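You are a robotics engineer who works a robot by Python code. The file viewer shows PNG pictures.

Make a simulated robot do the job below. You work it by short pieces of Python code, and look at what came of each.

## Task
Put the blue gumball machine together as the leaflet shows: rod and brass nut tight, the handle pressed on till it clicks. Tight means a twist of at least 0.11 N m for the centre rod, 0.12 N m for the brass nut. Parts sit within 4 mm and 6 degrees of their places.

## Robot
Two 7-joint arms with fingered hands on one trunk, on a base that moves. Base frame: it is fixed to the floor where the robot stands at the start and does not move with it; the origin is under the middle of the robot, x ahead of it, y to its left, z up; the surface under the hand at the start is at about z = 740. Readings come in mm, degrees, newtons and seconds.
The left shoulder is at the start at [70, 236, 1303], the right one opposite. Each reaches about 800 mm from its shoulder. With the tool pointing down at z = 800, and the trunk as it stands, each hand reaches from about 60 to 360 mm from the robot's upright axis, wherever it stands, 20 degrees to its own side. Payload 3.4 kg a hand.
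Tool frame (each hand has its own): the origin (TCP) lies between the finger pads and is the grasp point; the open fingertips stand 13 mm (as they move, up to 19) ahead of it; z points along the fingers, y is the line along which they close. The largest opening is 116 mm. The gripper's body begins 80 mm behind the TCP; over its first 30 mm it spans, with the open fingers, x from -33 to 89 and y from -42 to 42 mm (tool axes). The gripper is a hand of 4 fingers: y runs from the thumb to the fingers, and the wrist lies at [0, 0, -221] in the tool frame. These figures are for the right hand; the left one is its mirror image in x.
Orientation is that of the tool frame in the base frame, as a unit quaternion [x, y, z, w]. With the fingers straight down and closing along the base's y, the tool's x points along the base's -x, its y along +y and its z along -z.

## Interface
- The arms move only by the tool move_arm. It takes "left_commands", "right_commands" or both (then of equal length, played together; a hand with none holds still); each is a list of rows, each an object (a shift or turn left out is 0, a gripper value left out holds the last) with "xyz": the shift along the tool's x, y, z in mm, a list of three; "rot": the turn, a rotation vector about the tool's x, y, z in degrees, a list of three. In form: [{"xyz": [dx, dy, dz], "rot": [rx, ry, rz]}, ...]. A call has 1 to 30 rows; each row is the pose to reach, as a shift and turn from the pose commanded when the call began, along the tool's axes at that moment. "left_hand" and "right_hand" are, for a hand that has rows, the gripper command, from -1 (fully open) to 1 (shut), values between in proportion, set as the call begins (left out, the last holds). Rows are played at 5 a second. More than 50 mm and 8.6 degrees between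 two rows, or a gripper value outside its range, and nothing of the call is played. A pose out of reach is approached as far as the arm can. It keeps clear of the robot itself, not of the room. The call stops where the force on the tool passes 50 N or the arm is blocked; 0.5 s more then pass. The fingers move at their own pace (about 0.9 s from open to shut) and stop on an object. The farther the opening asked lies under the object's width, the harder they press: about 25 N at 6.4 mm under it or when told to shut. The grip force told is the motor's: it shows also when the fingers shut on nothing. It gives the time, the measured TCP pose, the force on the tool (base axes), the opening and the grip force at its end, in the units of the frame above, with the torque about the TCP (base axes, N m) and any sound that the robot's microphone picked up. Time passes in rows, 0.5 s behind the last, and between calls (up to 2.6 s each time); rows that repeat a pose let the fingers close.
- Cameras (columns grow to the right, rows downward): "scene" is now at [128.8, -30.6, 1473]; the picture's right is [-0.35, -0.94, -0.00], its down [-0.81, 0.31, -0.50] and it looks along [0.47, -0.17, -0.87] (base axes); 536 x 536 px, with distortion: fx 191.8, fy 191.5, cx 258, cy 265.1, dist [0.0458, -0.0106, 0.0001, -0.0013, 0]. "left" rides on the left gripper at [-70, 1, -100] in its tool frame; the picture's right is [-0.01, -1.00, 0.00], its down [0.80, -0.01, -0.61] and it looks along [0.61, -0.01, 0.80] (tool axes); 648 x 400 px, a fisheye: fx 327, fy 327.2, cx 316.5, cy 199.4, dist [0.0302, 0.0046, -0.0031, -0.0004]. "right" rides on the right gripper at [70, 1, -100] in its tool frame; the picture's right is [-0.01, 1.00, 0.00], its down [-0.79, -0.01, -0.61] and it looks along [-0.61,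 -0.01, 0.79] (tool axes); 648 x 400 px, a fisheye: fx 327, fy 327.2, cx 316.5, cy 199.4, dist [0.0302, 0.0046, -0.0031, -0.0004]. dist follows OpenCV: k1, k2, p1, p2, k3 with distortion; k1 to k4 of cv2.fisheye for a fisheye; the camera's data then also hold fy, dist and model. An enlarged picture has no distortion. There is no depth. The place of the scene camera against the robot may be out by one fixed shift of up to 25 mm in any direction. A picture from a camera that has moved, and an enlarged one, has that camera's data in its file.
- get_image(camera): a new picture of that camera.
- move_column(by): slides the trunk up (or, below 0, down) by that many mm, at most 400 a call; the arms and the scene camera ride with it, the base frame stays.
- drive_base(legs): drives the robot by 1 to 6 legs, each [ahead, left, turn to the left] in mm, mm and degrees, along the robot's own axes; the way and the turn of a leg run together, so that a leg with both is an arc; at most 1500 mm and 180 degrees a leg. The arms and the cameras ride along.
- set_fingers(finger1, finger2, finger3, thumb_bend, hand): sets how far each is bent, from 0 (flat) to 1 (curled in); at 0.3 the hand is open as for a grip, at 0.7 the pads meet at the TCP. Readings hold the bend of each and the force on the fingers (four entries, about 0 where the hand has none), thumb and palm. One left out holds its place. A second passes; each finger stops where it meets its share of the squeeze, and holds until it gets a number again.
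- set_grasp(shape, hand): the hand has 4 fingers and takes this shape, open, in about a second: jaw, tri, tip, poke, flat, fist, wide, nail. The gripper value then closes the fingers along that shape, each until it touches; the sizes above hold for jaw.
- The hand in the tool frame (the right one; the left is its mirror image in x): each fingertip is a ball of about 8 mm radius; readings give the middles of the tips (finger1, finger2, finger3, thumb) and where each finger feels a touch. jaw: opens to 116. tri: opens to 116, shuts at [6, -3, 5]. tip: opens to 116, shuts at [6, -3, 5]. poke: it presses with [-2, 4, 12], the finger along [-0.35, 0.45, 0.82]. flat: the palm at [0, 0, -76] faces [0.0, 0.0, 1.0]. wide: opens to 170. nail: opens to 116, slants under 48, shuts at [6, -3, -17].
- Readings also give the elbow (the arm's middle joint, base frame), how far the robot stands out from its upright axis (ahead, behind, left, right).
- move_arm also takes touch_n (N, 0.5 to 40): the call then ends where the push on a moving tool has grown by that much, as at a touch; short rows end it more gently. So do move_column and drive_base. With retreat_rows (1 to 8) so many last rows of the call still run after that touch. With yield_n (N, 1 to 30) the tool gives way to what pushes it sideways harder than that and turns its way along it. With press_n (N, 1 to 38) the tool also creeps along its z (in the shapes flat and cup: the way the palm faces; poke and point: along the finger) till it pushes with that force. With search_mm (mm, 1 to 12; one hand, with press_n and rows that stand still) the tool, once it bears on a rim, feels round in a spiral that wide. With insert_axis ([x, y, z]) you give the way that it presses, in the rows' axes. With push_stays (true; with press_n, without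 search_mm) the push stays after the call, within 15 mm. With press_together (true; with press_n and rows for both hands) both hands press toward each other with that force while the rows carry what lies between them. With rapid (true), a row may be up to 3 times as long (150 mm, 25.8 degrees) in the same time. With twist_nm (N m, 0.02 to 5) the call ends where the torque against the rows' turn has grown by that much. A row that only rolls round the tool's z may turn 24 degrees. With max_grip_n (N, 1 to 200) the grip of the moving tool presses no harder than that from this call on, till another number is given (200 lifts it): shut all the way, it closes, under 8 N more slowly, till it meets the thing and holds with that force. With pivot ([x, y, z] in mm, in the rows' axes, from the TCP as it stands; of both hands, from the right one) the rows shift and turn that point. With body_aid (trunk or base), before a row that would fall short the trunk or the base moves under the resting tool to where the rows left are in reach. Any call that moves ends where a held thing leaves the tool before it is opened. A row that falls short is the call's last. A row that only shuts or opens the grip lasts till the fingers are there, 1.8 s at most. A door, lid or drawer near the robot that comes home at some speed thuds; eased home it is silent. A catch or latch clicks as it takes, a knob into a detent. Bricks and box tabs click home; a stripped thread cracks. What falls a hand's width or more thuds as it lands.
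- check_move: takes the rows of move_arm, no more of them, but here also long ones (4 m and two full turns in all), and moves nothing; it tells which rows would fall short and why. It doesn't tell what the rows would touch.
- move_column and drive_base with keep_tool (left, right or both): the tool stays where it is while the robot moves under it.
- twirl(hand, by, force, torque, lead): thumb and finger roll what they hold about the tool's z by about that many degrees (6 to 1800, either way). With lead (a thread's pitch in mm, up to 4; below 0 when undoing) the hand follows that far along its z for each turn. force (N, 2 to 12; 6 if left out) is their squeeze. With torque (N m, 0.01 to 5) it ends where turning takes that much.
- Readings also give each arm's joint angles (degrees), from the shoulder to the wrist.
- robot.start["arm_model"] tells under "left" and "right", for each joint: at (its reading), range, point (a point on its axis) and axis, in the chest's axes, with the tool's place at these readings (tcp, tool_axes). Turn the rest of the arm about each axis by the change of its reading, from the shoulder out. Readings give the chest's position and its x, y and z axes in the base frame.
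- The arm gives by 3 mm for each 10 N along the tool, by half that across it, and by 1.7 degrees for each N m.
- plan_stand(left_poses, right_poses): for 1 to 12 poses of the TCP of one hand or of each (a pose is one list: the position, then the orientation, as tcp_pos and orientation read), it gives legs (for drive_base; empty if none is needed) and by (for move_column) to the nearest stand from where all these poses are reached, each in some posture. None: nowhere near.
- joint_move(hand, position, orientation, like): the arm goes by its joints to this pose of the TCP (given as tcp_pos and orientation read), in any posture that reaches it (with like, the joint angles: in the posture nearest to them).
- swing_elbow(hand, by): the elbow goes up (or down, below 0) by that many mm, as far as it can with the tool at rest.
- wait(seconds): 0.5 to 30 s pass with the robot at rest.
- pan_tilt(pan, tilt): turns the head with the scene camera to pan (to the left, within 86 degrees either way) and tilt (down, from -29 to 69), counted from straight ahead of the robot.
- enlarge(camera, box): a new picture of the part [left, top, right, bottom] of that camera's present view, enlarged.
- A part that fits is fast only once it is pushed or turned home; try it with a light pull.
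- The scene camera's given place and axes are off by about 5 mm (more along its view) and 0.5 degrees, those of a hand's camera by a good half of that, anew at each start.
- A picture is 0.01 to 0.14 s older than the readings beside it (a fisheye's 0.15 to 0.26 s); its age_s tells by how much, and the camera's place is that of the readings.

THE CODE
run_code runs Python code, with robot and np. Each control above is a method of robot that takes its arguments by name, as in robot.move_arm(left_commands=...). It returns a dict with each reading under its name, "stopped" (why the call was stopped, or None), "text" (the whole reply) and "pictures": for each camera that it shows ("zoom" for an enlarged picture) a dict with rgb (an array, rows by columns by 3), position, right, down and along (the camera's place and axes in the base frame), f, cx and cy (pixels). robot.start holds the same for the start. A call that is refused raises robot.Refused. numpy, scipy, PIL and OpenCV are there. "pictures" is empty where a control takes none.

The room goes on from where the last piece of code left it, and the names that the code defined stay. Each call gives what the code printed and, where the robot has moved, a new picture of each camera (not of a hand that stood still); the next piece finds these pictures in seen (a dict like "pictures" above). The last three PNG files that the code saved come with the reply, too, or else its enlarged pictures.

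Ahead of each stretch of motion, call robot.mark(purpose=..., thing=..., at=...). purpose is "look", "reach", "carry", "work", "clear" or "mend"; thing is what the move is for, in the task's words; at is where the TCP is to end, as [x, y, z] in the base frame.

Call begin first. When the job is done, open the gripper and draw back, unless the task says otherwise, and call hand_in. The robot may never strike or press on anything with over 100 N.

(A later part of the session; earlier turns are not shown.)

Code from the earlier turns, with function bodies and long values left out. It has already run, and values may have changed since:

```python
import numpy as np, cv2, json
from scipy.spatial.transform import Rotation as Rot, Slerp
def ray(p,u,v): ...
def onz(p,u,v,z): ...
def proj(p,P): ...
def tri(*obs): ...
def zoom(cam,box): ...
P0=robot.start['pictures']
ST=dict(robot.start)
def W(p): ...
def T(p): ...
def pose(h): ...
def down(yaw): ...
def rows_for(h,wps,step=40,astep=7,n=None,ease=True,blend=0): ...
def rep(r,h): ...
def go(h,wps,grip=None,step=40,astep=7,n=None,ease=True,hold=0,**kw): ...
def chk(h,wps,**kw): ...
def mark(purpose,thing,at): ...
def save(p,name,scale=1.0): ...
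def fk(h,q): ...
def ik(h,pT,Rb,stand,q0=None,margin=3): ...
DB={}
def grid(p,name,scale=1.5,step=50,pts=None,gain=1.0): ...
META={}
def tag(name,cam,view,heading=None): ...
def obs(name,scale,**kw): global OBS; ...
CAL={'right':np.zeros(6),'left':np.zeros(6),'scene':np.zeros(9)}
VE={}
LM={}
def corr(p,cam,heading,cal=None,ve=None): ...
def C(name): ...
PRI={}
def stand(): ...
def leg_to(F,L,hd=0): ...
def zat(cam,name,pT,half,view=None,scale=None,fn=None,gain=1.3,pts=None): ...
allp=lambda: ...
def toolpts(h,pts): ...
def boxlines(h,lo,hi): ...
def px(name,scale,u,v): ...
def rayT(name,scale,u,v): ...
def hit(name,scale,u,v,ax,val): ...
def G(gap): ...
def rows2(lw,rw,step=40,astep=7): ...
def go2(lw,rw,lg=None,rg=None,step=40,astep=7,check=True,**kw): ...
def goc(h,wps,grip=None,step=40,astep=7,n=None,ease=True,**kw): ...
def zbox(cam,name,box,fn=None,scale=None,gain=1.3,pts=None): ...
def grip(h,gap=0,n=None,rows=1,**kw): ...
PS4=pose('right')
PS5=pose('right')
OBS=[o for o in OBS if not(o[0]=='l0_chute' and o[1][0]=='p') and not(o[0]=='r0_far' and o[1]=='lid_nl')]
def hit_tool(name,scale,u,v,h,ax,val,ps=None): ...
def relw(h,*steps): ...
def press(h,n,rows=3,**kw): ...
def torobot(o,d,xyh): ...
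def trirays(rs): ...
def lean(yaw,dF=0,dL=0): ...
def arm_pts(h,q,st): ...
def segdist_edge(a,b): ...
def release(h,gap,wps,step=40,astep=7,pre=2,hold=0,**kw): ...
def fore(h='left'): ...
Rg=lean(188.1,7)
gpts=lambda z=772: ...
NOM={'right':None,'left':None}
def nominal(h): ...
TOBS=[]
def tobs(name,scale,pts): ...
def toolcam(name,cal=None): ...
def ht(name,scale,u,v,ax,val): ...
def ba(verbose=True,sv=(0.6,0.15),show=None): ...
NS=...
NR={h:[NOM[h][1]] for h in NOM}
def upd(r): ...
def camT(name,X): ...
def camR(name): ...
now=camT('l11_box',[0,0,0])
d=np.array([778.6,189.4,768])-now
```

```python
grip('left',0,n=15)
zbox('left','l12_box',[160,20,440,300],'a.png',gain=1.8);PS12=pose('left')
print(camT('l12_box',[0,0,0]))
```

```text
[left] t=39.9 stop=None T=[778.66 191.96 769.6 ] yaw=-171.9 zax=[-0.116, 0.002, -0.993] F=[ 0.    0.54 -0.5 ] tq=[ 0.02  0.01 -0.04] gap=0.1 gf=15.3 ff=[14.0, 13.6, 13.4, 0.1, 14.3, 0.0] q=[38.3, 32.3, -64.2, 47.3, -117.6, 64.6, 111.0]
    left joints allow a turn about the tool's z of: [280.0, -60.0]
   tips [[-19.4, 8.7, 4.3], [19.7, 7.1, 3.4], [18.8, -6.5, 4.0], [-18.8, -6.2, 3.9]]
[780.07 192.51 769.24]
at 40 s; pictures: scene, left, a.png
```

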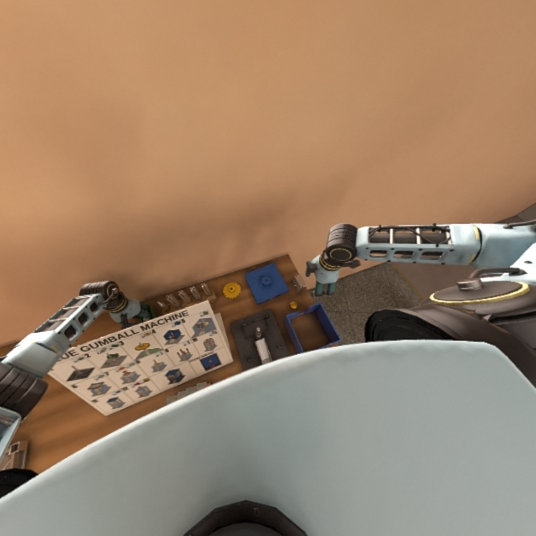

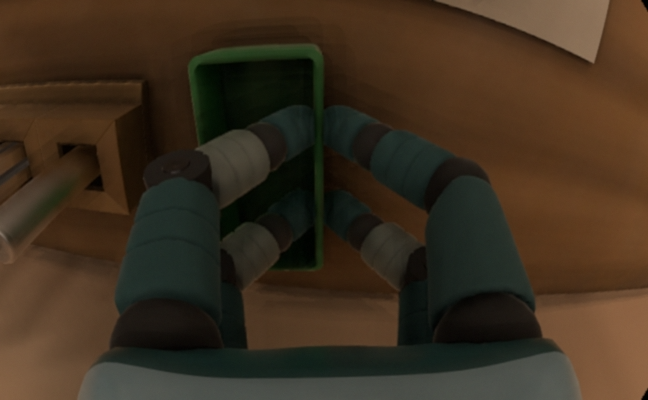

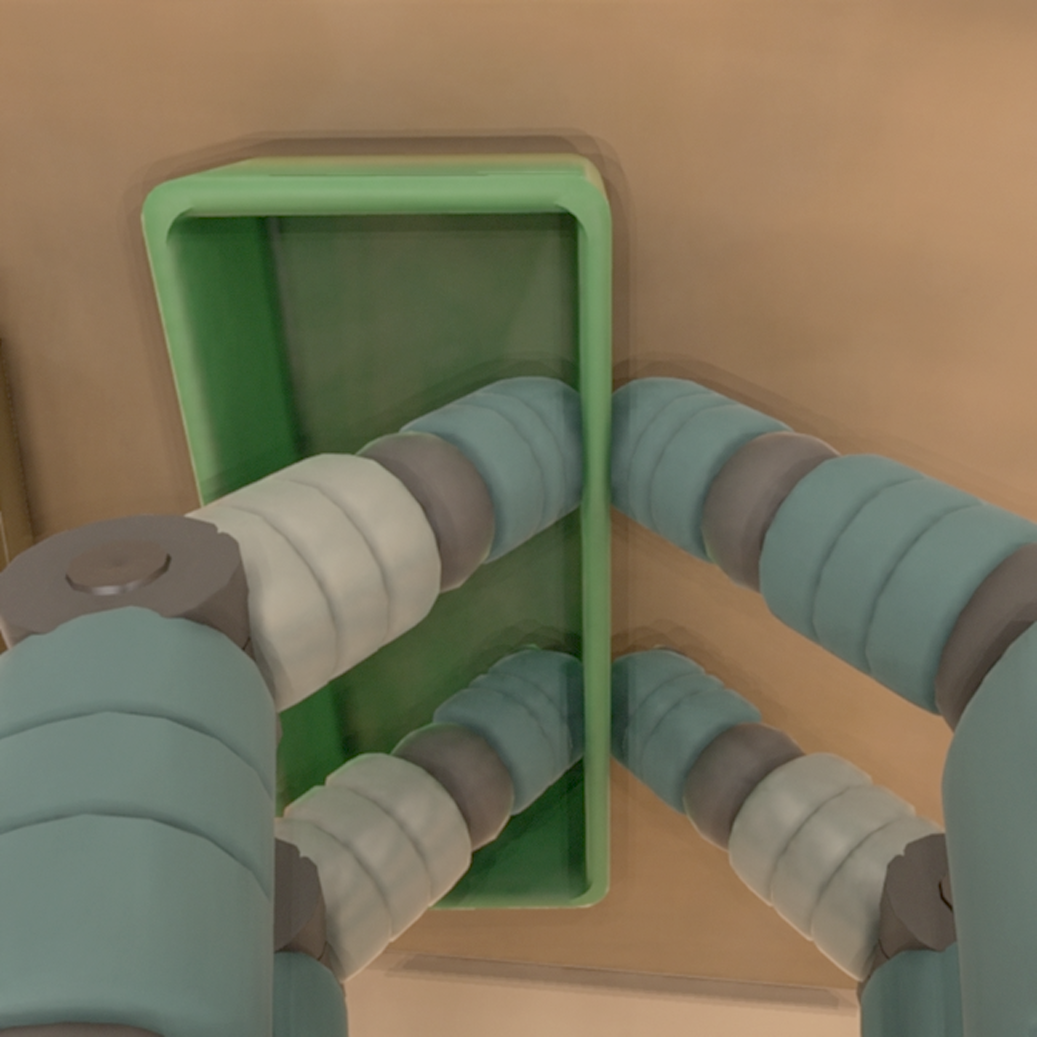

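```python
def toTool(name,XT):
    o=W(camT(name,[0,0,0]));return camR(name).inv().apply(W(XT)-o)
bc=[hit('l12_box',1.6,*uv,2,z) for uv,z in[((140,180),773),((611,178),773),((609,907),773),((238,157),740),((592,153),740)]];print(np.round(bc,1))
BOXT=[toTool('l12_box',x) for x in bc];print(np.round(BOXT,1))
Rp=lean(90,0,-7)
mark('carry','green coin box',W([615,-210,782]))
wp=[(W([783,190,850]),Rg),(W([780,135,950]),Rg),(W([760,-130,960]),lean(125,4,-5)),(W([680,-208,915]),Rp),(W([635,-210,850]),Rp),(W([622,-210,808]),Rp)]
r=goc('left',wp,hold=2);fore()
zbox('left','l13_box',[160,20,440,300],'a.png',gain=1.6,pts=[[LM[k]] for k in LM if k[:2] in('A_','B_','p_')])
zbox('right','r13_base',[300,160,440,300],'b.png',gain=1.5)
```

```text
[[739.8 144.2 773. ]
 [733.5 186.9 773. ]
 [822.3 200.6 773. ]
 [740.  144.1 740. ]
 [733.5 185.9 740. ]]
[[-46.9  42.1   1. ]
 [-47.   -1.1   1.7]
 [ 42.2  -2.   -8.7]
 [-42.9  42.7  33.7]
 [-43.3   0.4  34.5]]
[left] t=45.8 stop=None T=[ 620.51 -212.3   809.8 ] yaw=90.0 zax=[-0.001, 0.119, -0.993] F=[-0.26 -0.42 -0.2 ] tq=[ 0.01 -0.02  0.01] gap=0.1 gf=14.9 ff=[13.3, 13.2, 13.3, 0.1, 13.1, 0.0] q=[43.3, -6.7, -100.1, 65.8, -133.7, 77.4, 84.9]
    left joints allow a turn about the tool's z of: [260.0, -100.0]
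   elbow [ 570.21   45.54 1148.4 ] wrist [ 617.48 -236.15 1029.86] forearm axis to leaflet edge 105.0
at 46 s; pictures: scene, left, a.png, b.png
```

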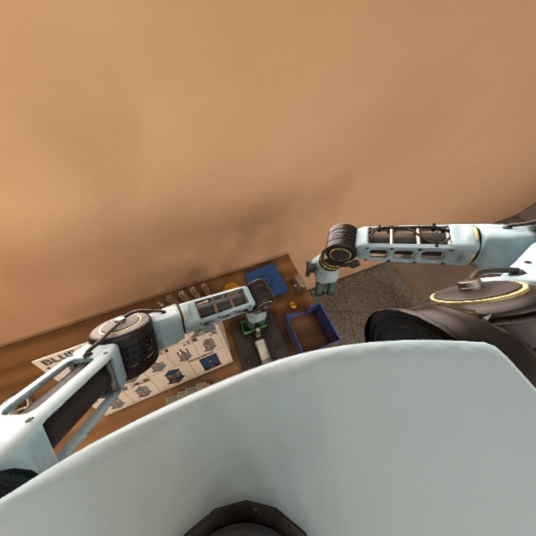

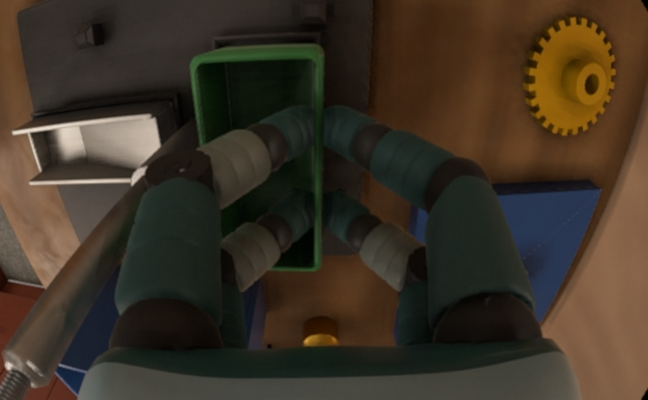

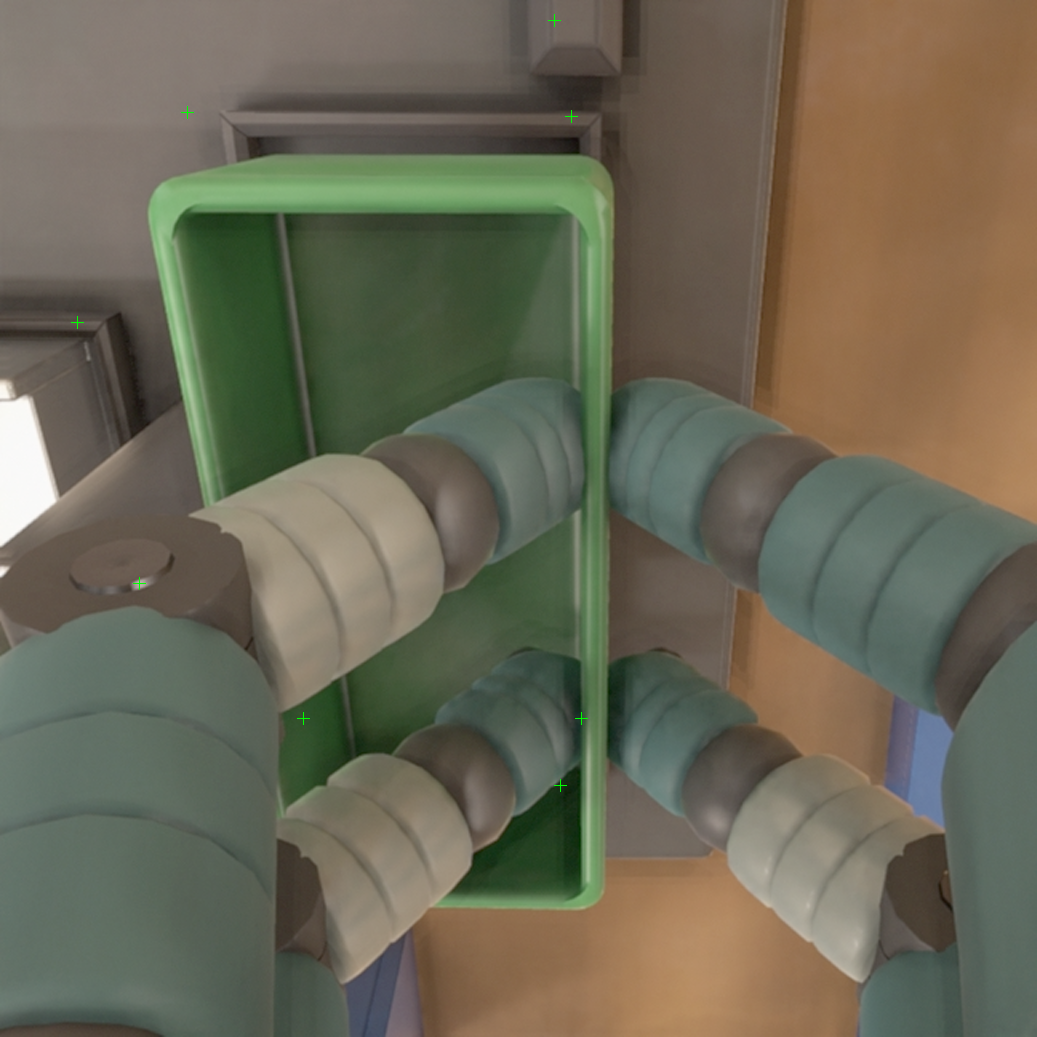

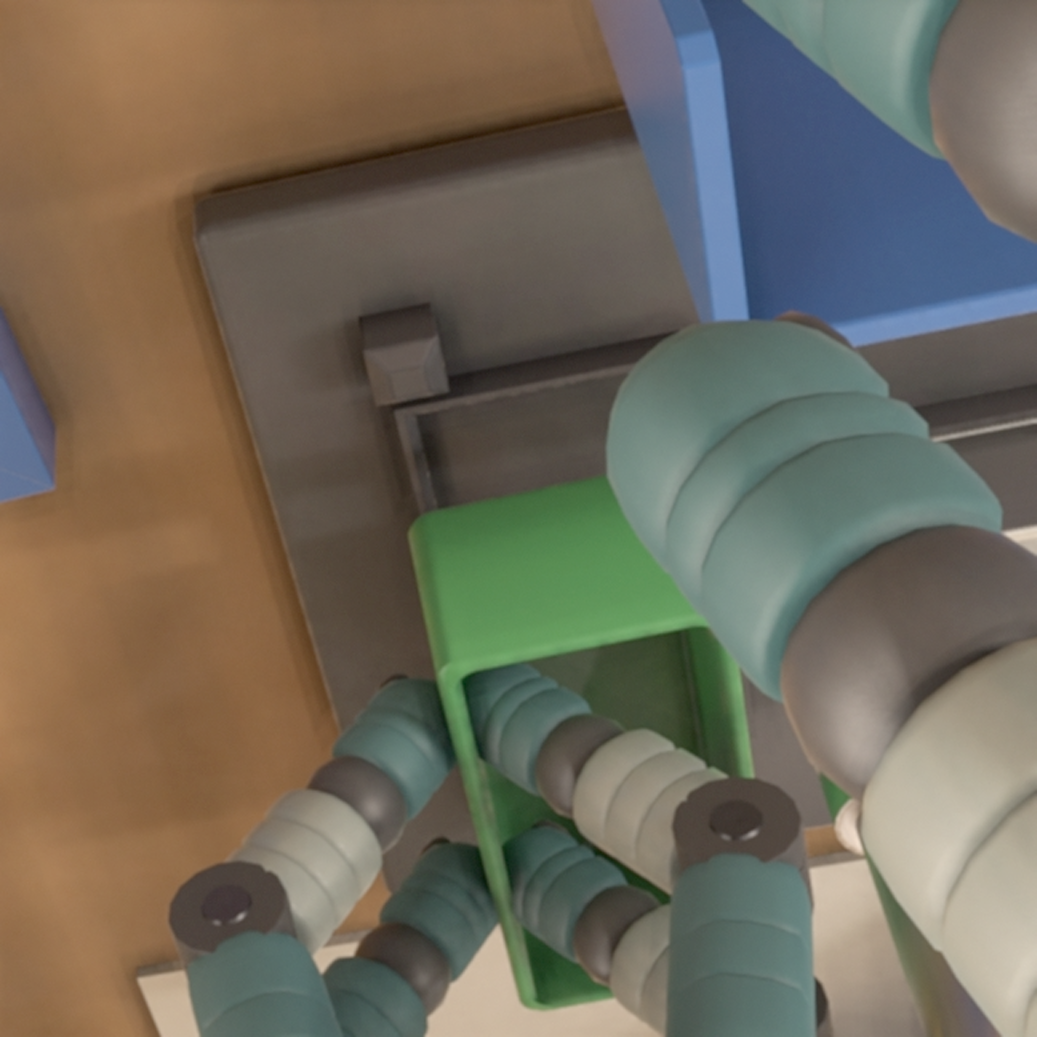

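```python
zbox('left','l13_left',[0,0,220,220],'a.png',gain=1.5,pts=allp())
zbox('left','l13_right',[440,0,648,208],'b.png',gain=1.4,pts=allp())
zat('scene','s13_base',[590,-210,790],28,fn='c.png',gain=1.5,pts=allp());
```

```text
at 46 s; pictures: a.png, b.png, c.png
```

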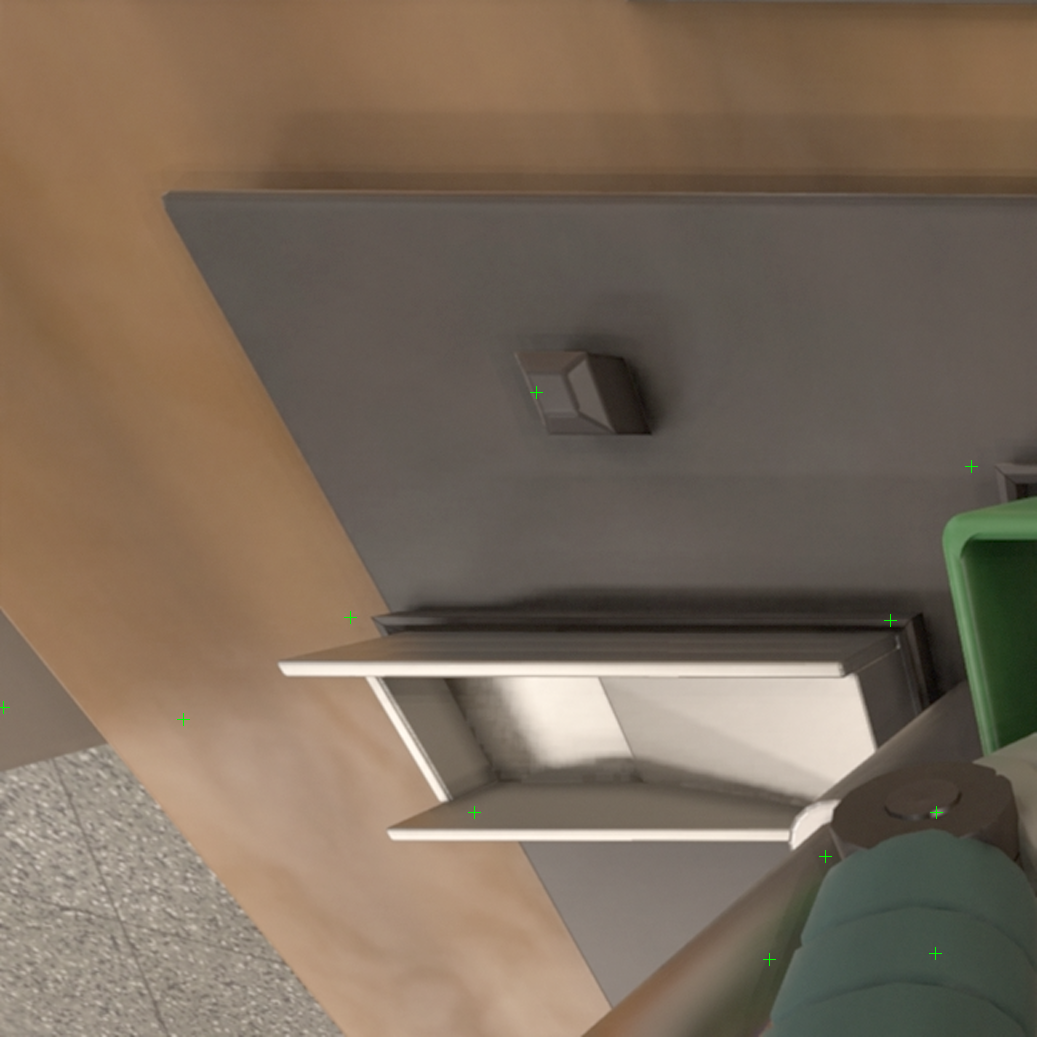

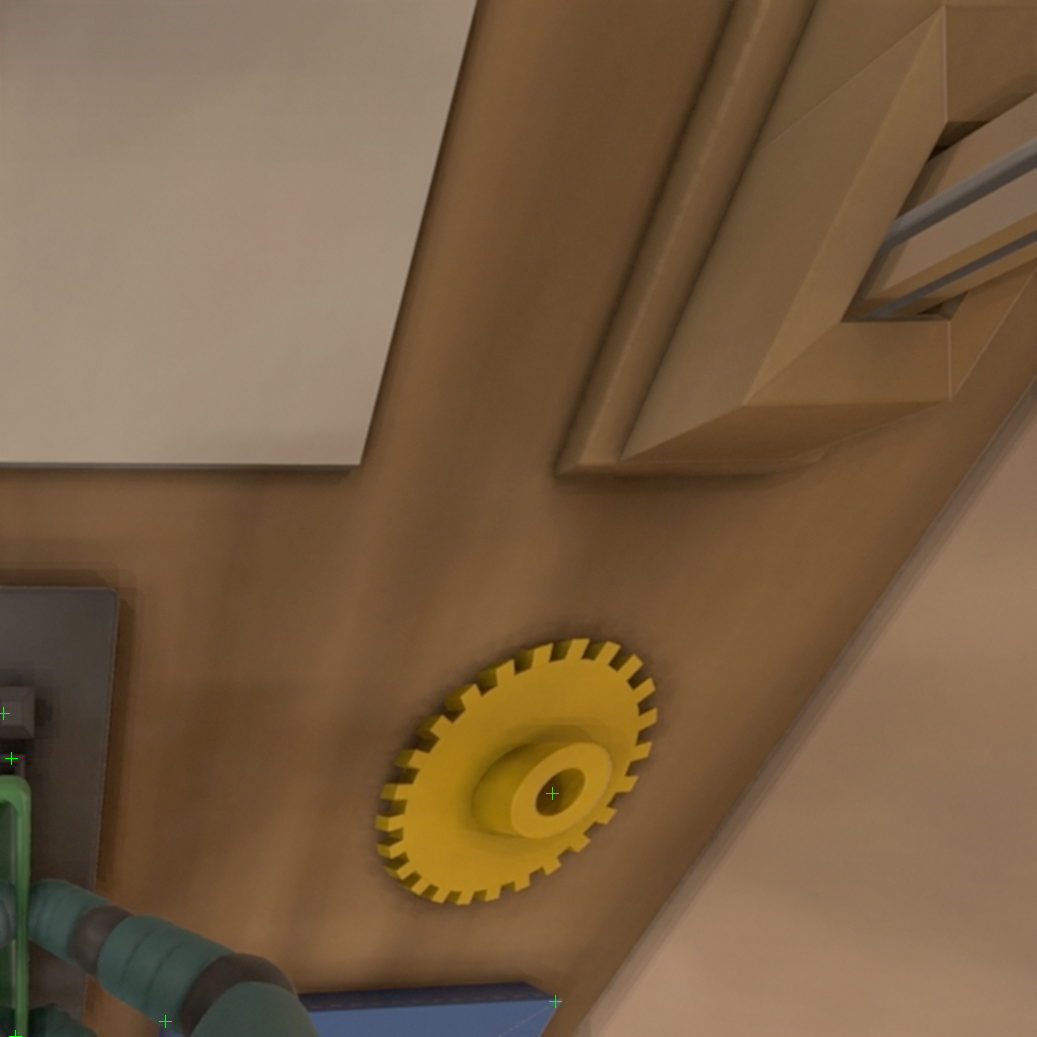

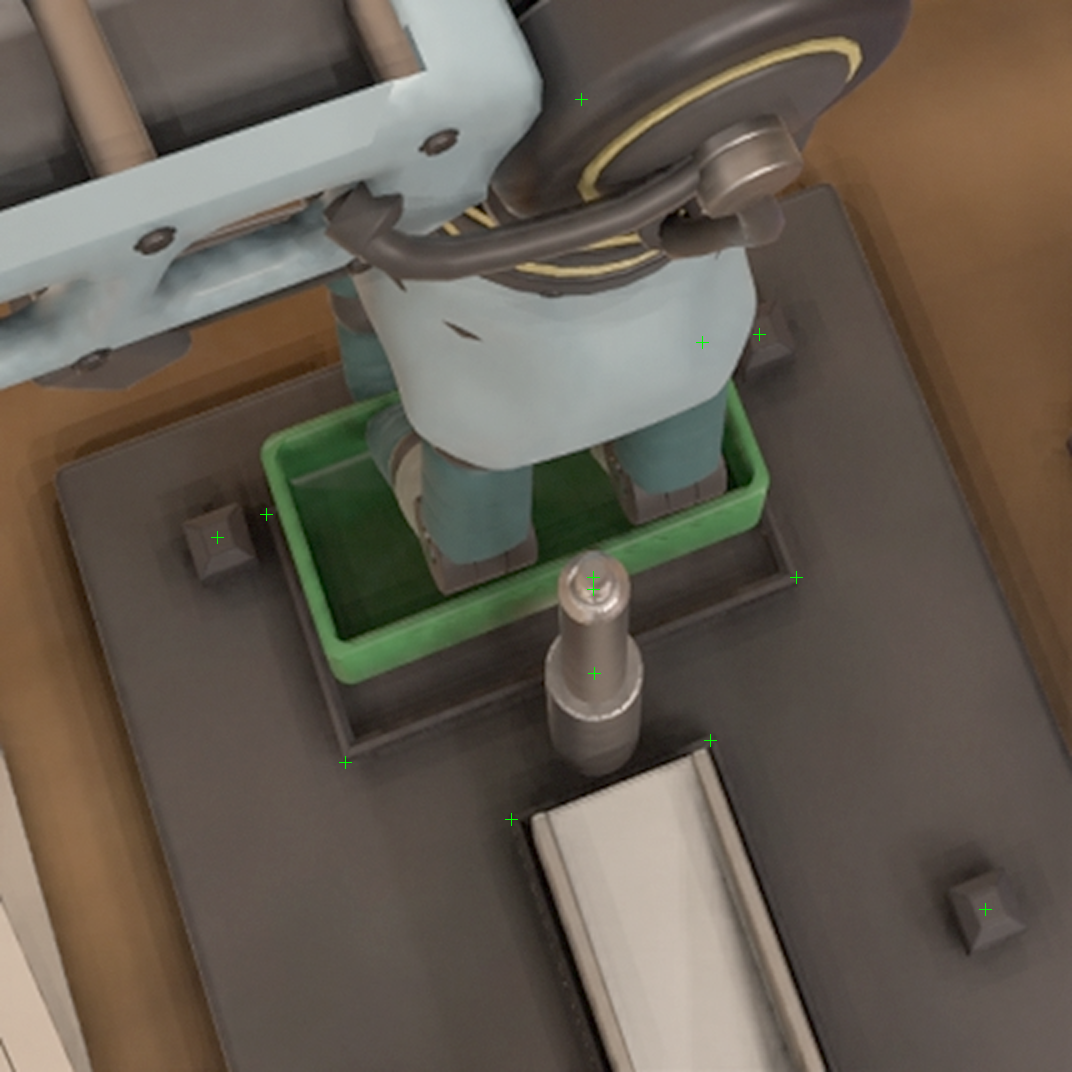

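```python
obs('l13_box',1.6,B_nl=(221,111),B_fl=(601,113),A_fl=(121,313),bx_nl=(147,180),bx_fl=(615,178),bx_fr=(605,908),bb_nl=(266,157),bb_fl=(604,155))
obs('l13_left',1.6,A_nl=(372,619),A_fl=(921,613),p_nl=(555,394))
obs('l13_right',1.6,gear_top=(561,790),lid_fl=(557,1001),p_fl=(13,712))
obs('s13_base',2,B_nl=(349,757),B_nr=(796,577),p_fl=(216,535),p_nr=(986,908),tip=(593,578),ring1=(594,673),bx_fl=(257,445),bx_nl=(333,664),bx_nr=(772,488),bb_nl=(342,688),bb_nr=(764,521))
obs('r13_base',1.6,B_fr=(396,413),p_fr=(406,381),bx_fr=(443,672),bx_fl=(522,1010),bb_fr=(405,521))
ba(sv=(1.1,0.15),show=['B_','bx','bb','tip']);print(VE['l13'],VE['l11'],VE['r13'])
print(camT('l13_box',[0,0,0]))
```

```text
rms 0.68 {'right': array([-1.62, -2.43,  1.85,  0.05,  0.35, -0.2 ]), 'left': array([-1.24,  4.21, -0.86, -0.06,  0.03,  0.46]), 'scene': array([ 0.45, -0.29, -2.26, -0.45, -0.19, -0.14, -5.2 , -3.61, 12.9 ])}
out [('l0_chute', 'A_fl', array([ 3.51, -2.42])), ('l0_chute', 'c_fr', array([1.89, 2.64])), ('r1_chute', 'A_nr', array([0.01, 3.03])), ('r3_base', 'p_nr', array([4.03, 0.39])), ('r3_base', 'p_fr', array([5.18, 0.59])), ('s0_base', 'B_fr', array([-2.72, -0.49])), ('s13_base', 'B_nl', array([-2.17,  1.37]))]
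  B_nl [ 569.2 -161.9  760.8]
  B_nr [ 570.4 -258.9  759.1]
  B_fl [ 620.2 -162.   760.9]
  B_fr [ 621.  -258.3  760.3]
  tip [ 556.7 -210.2  912.5]
  bx_nl [ 577.4 -165.9  813.4]
  bx_fl [ 620.8 -165.6  813. ]
  bx_fr [ 620.4 -254.9  815. ]
  bb_nl [ 579.1 -166.2  778.1]
[-2.38  0.72  0.52 -0.13 -0.02  0.05] [ 2.07 -1.15  0.29 -0.15 -0.02 -0.02] [ 1.27 -0.77 -0.03 -0.01 -0.12 -0.01]
[ 619.99 -212.59  809.95]
at 46 s; pictures: none, as the robot has not moved
```

```python
def hitT(name,scale,u,v,hname,ax,val):
    o,d=ray(C(name),*px('',scale,u,v));R=camR(hname);p=W(camT(hname,[0,0,0]));o=R.inv().apply(o-p);d=R.inv().apply(d);return o+d*(val-o[ax])/d[ax]
for uv in[(737,820),(803,828),(674,820),(228,905),(170,912)]: print(hitT('r13_base',1.6,*uv,'l13_box',0,29))
print([ht('l13_box',1.6,*uv,0,-29) for uv in[(122,565),(0,600),(245,570)]])
print([hit('s13_base',2,*uv,2,853) for uv in[(442,592),(537,560),(637,524),(727,495)]])
```

```text
[ 29.    36.03 -36.3 ]
[ 29.    44.22 -39.71]
[ 29.    27.73 -34.37]
[ 29.   -36.   -36.46]
[ 29.   -44.52 -35.97]
[array([-29.  ,  35.86, -37.35]), array([-29.  ,  42.63, -42.01]), array([-29.  ,  26.74, -38.07])]
[array([ 574.74, -188.09,  853.  ]), array([ 573.94, -205.82,  853.  ]), array([ 573.47, -224.78,  853.  ]), array([ 572.48, -241.78,  853.  ])]
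at 46 s; pictures: none, as the robot has not moved
```

```python
mark('carry','green coin box',W([615,-212.5,783]))
p0=T(pose('left')[0])
r=go('left',relw('left',([-5.2,0,-10],.5),([-5.2,0,-31],.5)),step=4.5,ease=False,touch_n=4);print(T(pose('left')[0])-p0)
zbox('left','l14_box',[160,20,440,300],'a.png',gain=1.6)
zat('scene','s14_base',[590,-210,790],28,fn='b.png',gain=1.5);
zbox('right','r14_base',[300,160,440,300],'c.png',gain=1.5)
```

```text
[left] t=47.8 stop=stopped in row 8 (left hand): the force on the tool changed by as much as was asked; the commanded pose now lies on the row's line, as far along as the tool got T=[ 617.   -211.31  788.5 ] yaw=90.5 zax=[-0.006, 0.12, -0.993] F=[-0.57  0.1  -0.4 ] tq=[-0.04  0.02 -0.01] gap=0.1 gf=15.4 ff=[13.2, 14.1, 13.7, 0.0, 13.3, 0.0] q=[41.3, -8.5, -101.1, 60.5, -134.4, 74.4, 84.0]
    left joints allow a turn about the tool's z of: [260.0, -90.0] | stopped in row 8 (left hand): the force on the tool changed by as much as was asked; the commanded pose now lies on the row's line, as far along as the tool got
[ -3.5   1.  -21.3]
at 48 s; pictures: scene, left, a.png, b.png, c.png
```

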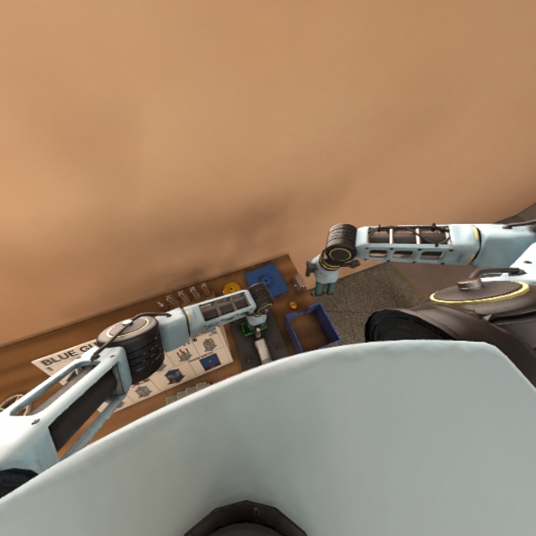

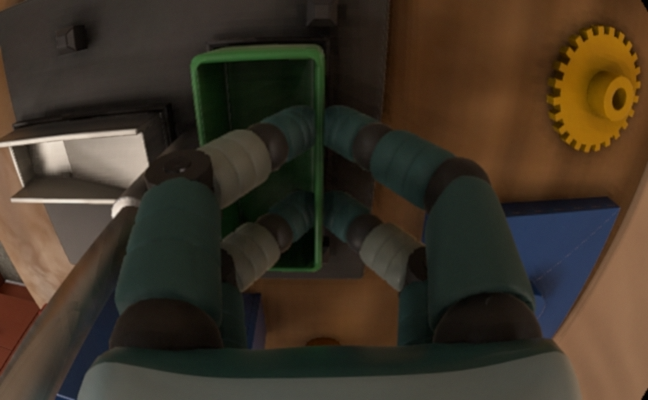

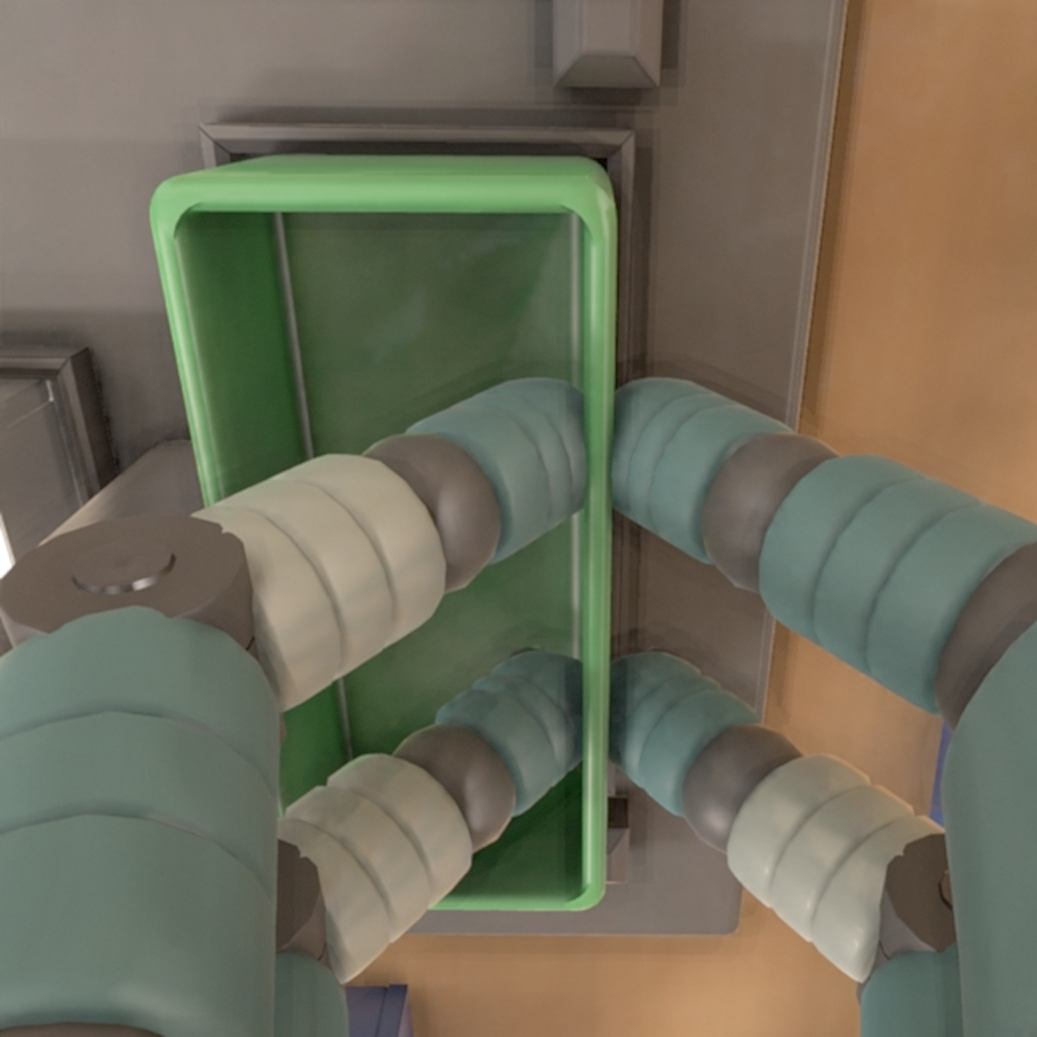

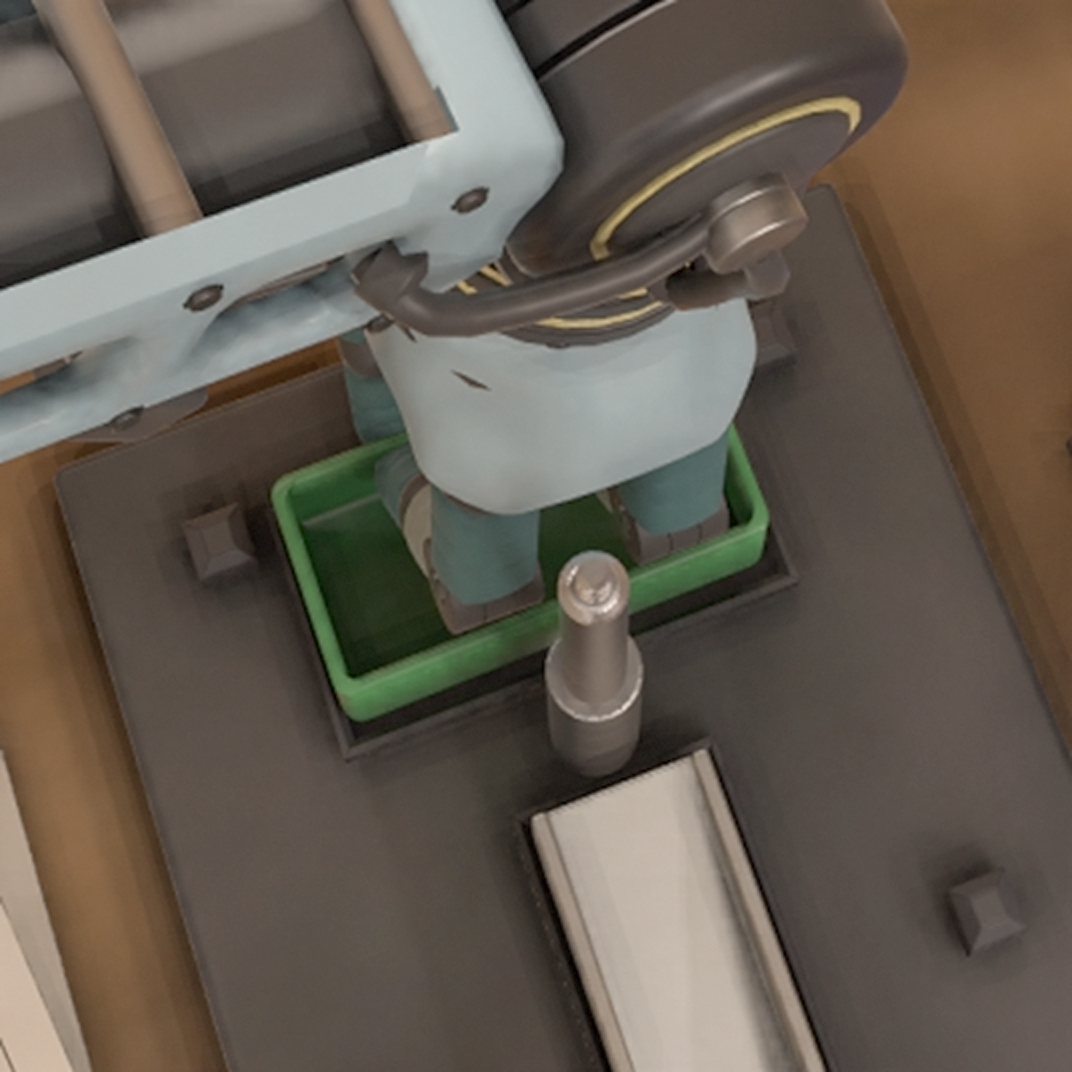

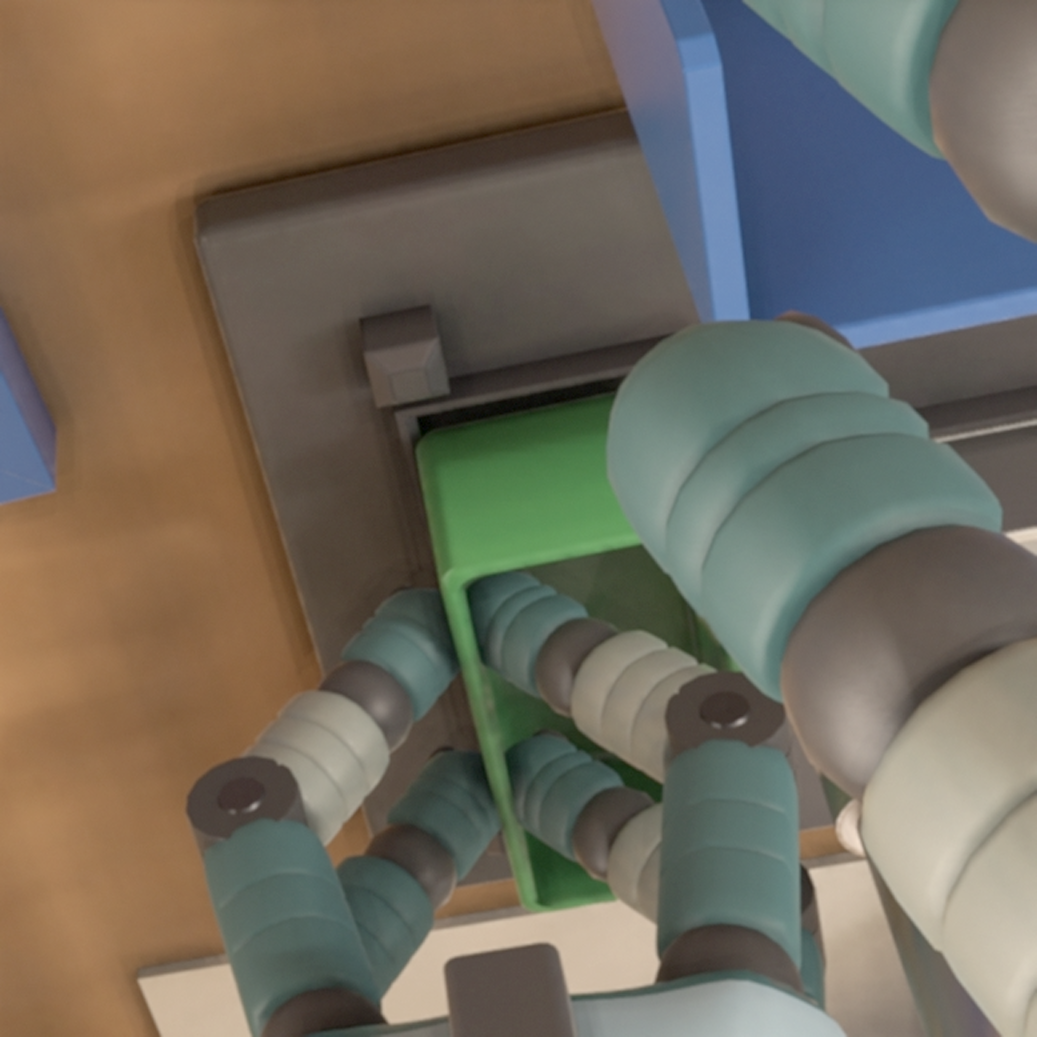

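```python
p0=T(pose('left')[0])
r=go('left',relw('left',([-1.6,0,-1],0),([-1.6,0,-10],0)),step=2,ease=False,touch_n=4);print(T(pose('left')[0])-p0)
zbox('left','l15_box',[160,20,440,300],'a.png',gain=1.6)
zat('scene','s15_base',[590,-210,790],28,fn='b.png',gain=1.5);
zbox('right','r15_base',[300,160,440,300],'c.png',gain=1.5)
```

```text
[left] t=49.6 stop=stopped in row 6 (left hand): the force on the tool changed by as much as was asked; the commanded pose now lies on the row's line, as far along as the tool got T=[ 615.22 -211.14  781.8 ] yaw=90.5 zax=[-0.006, 0.122, -0.992] F=[-0.32 -0.55  1.3 ] tq=[-0.01  0.05  0.05] gap=0.1 gf=14.5 ff=[13.9, 14.0, 14.0, 0.0, 13.7, 0.0] q=[40.7, -9.1, -101.4, 59.0, -134.5, 73.5, 83.7]
    left joints allow a turn about the tool's z of: [260.0, -90.0] | stopped in row 6 (left hand): the force on the tool changed by as much as was asked; the commanded pose now lies on the row's line, as far along as the tool got
[-1.78  0.16 -6.7 ]
at 50 s; pictures: scene, left, a.png, b.png, c.png
```

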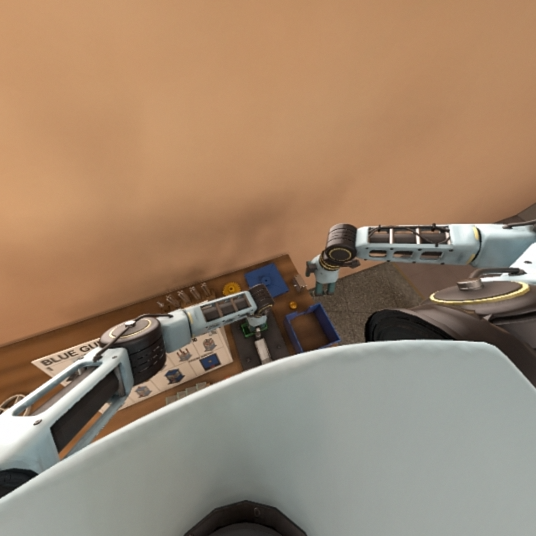

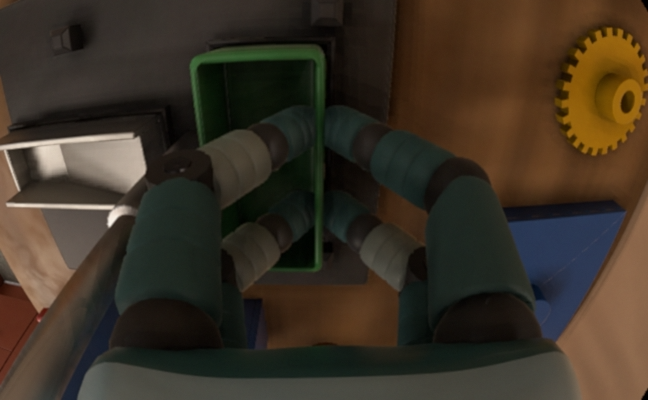

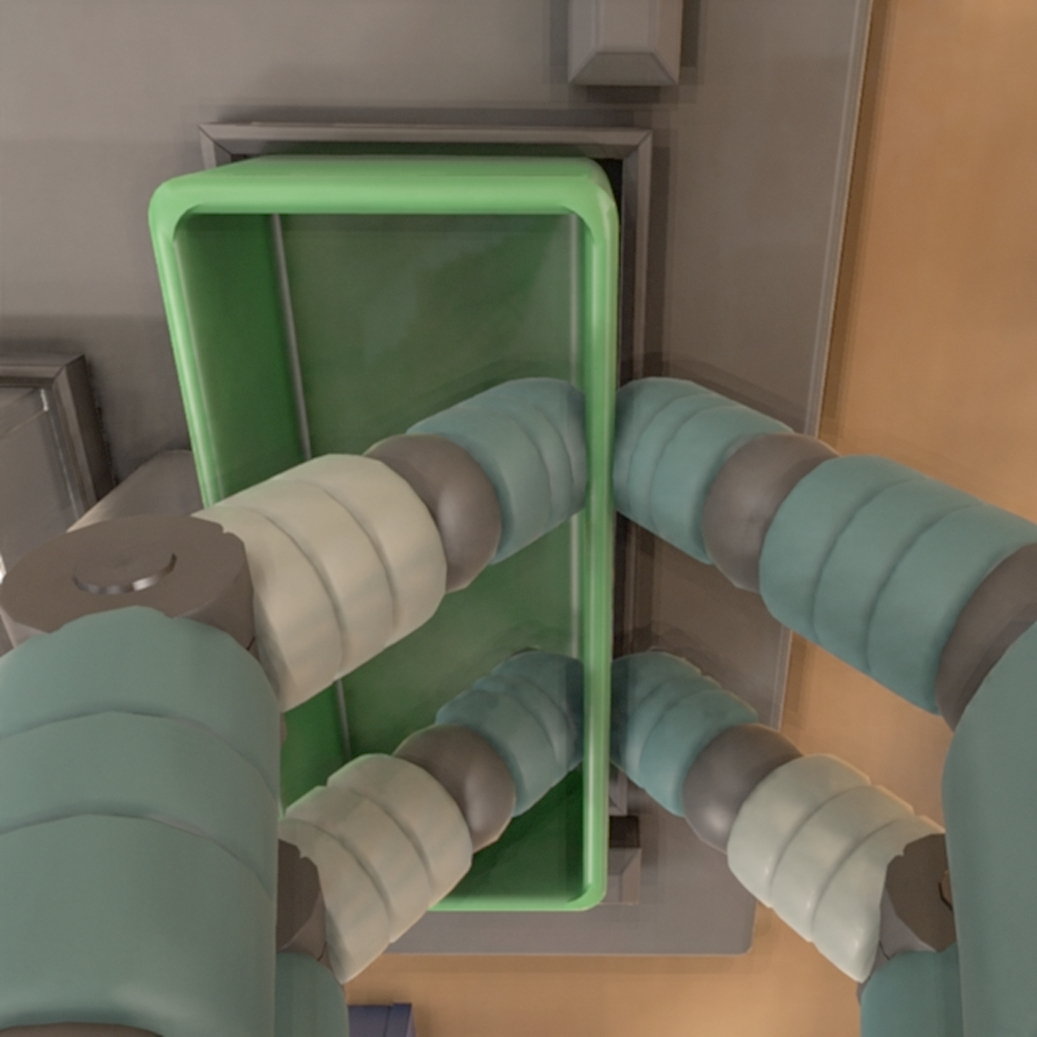

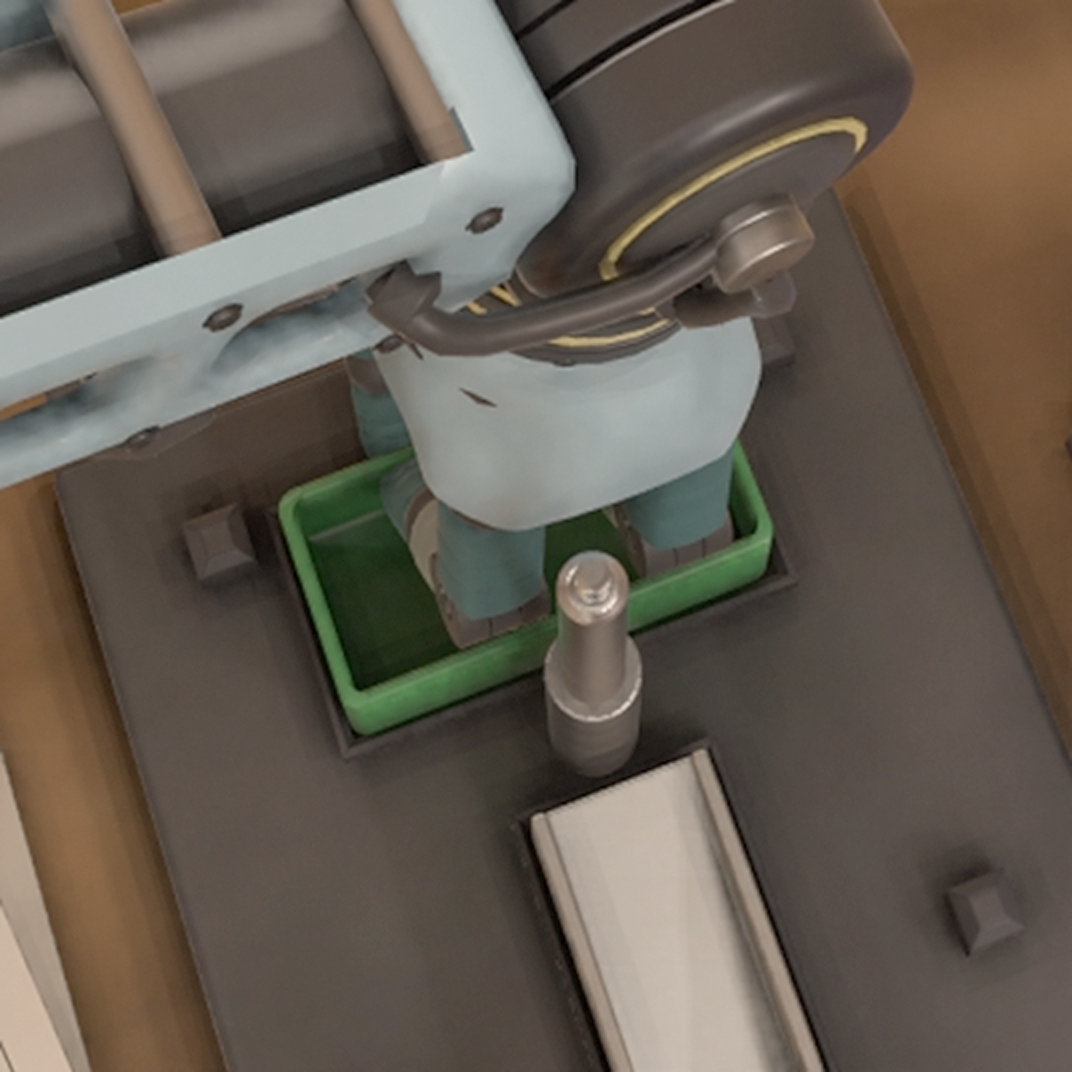

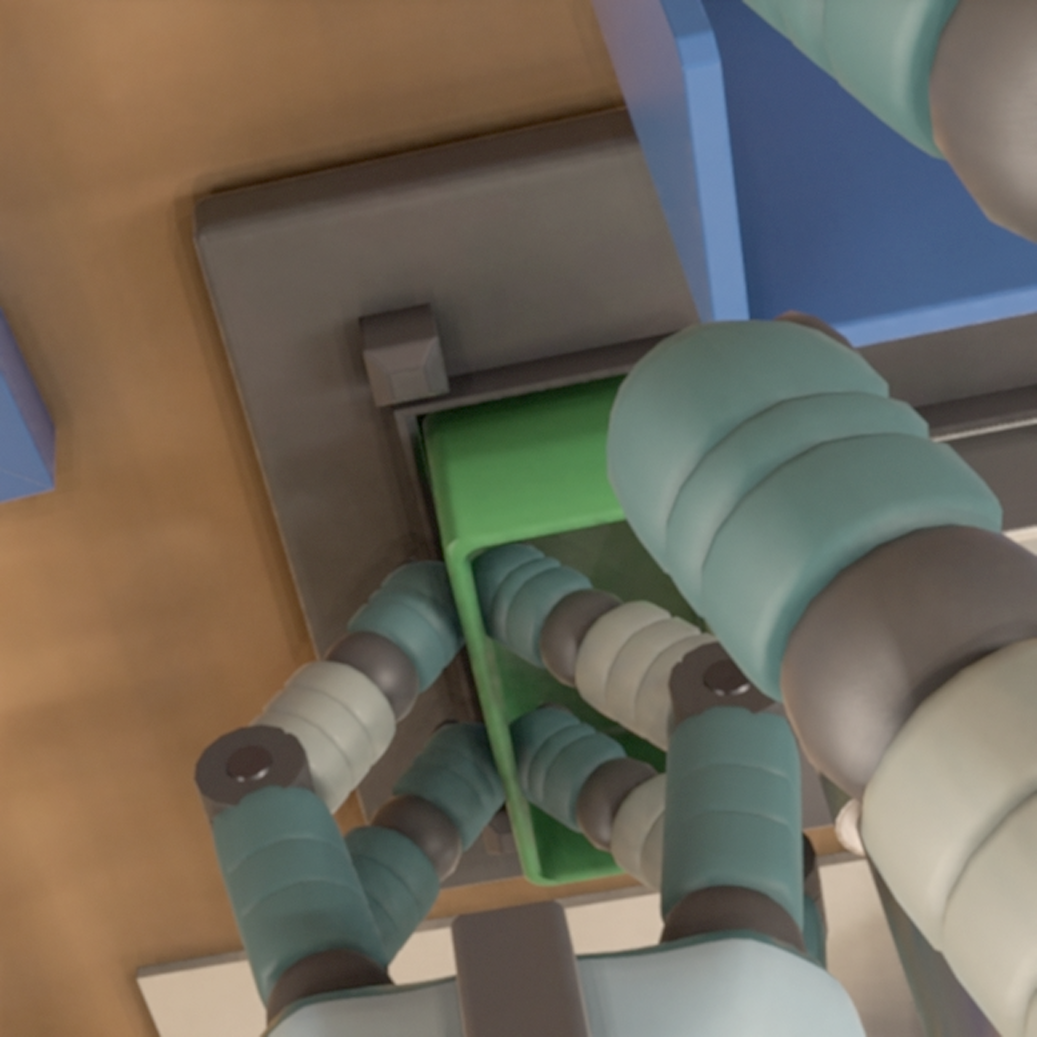

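```python
mark('clear','green coin box',W([510,260,1010]))
r=release('left',13,[(W([616.5,-211,815]),Rp),(W([624,-205,935]),down(92)),(W([570,-110,1000]),down(100)),(W([545,80,1010]),down(130)),(W([510,260,1010]),down(160))])
fore()
zat('scene','s16_base',[590,-210,790],28,fn='b.png',gain=1.5,pts=allp());
```

```text
left hand would fall short: row 13, 14, 15, 16, 17, 18, 19, 20 (row 13: joint 4 at its end (1 is at the shoulder); short by 30.0 mm and 5.0 degrees; the last pose is in reach with the trunk moved by 50.0 mm; with body_aid the robot looks for a place from which the rows are in reach)
left fingertips at the last pose, as now bent (base frame): [[551.0, 65.0, 1006.0], [579.0, 40.0, 1006.0], [588.0, 49.0, 1006.0], [559.0, 74.0, 1006.0]]
Traceback (most recent call last):
  File "code55", line 3, in <module>
    r=release('left',13,[(W([616.5,-211,815]),Rp),(W([624,-205,935]),down(92)),(W([570,-110,1000]),down(100)),(W([545,80,1010]),down(130)),(W([510,260,1010]),down(160))])
  File "code38", line 5, in release
    if 'every row is in reach' not in c['text']: print(c['text']);raise RuntimeError('out of reach')
                                                                  ^^^^^^^^^^^^^^^^^^^^^^^^^^^^^^^^^^
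RuntimeError: out of reach
at 50 s; pictures: scene
```

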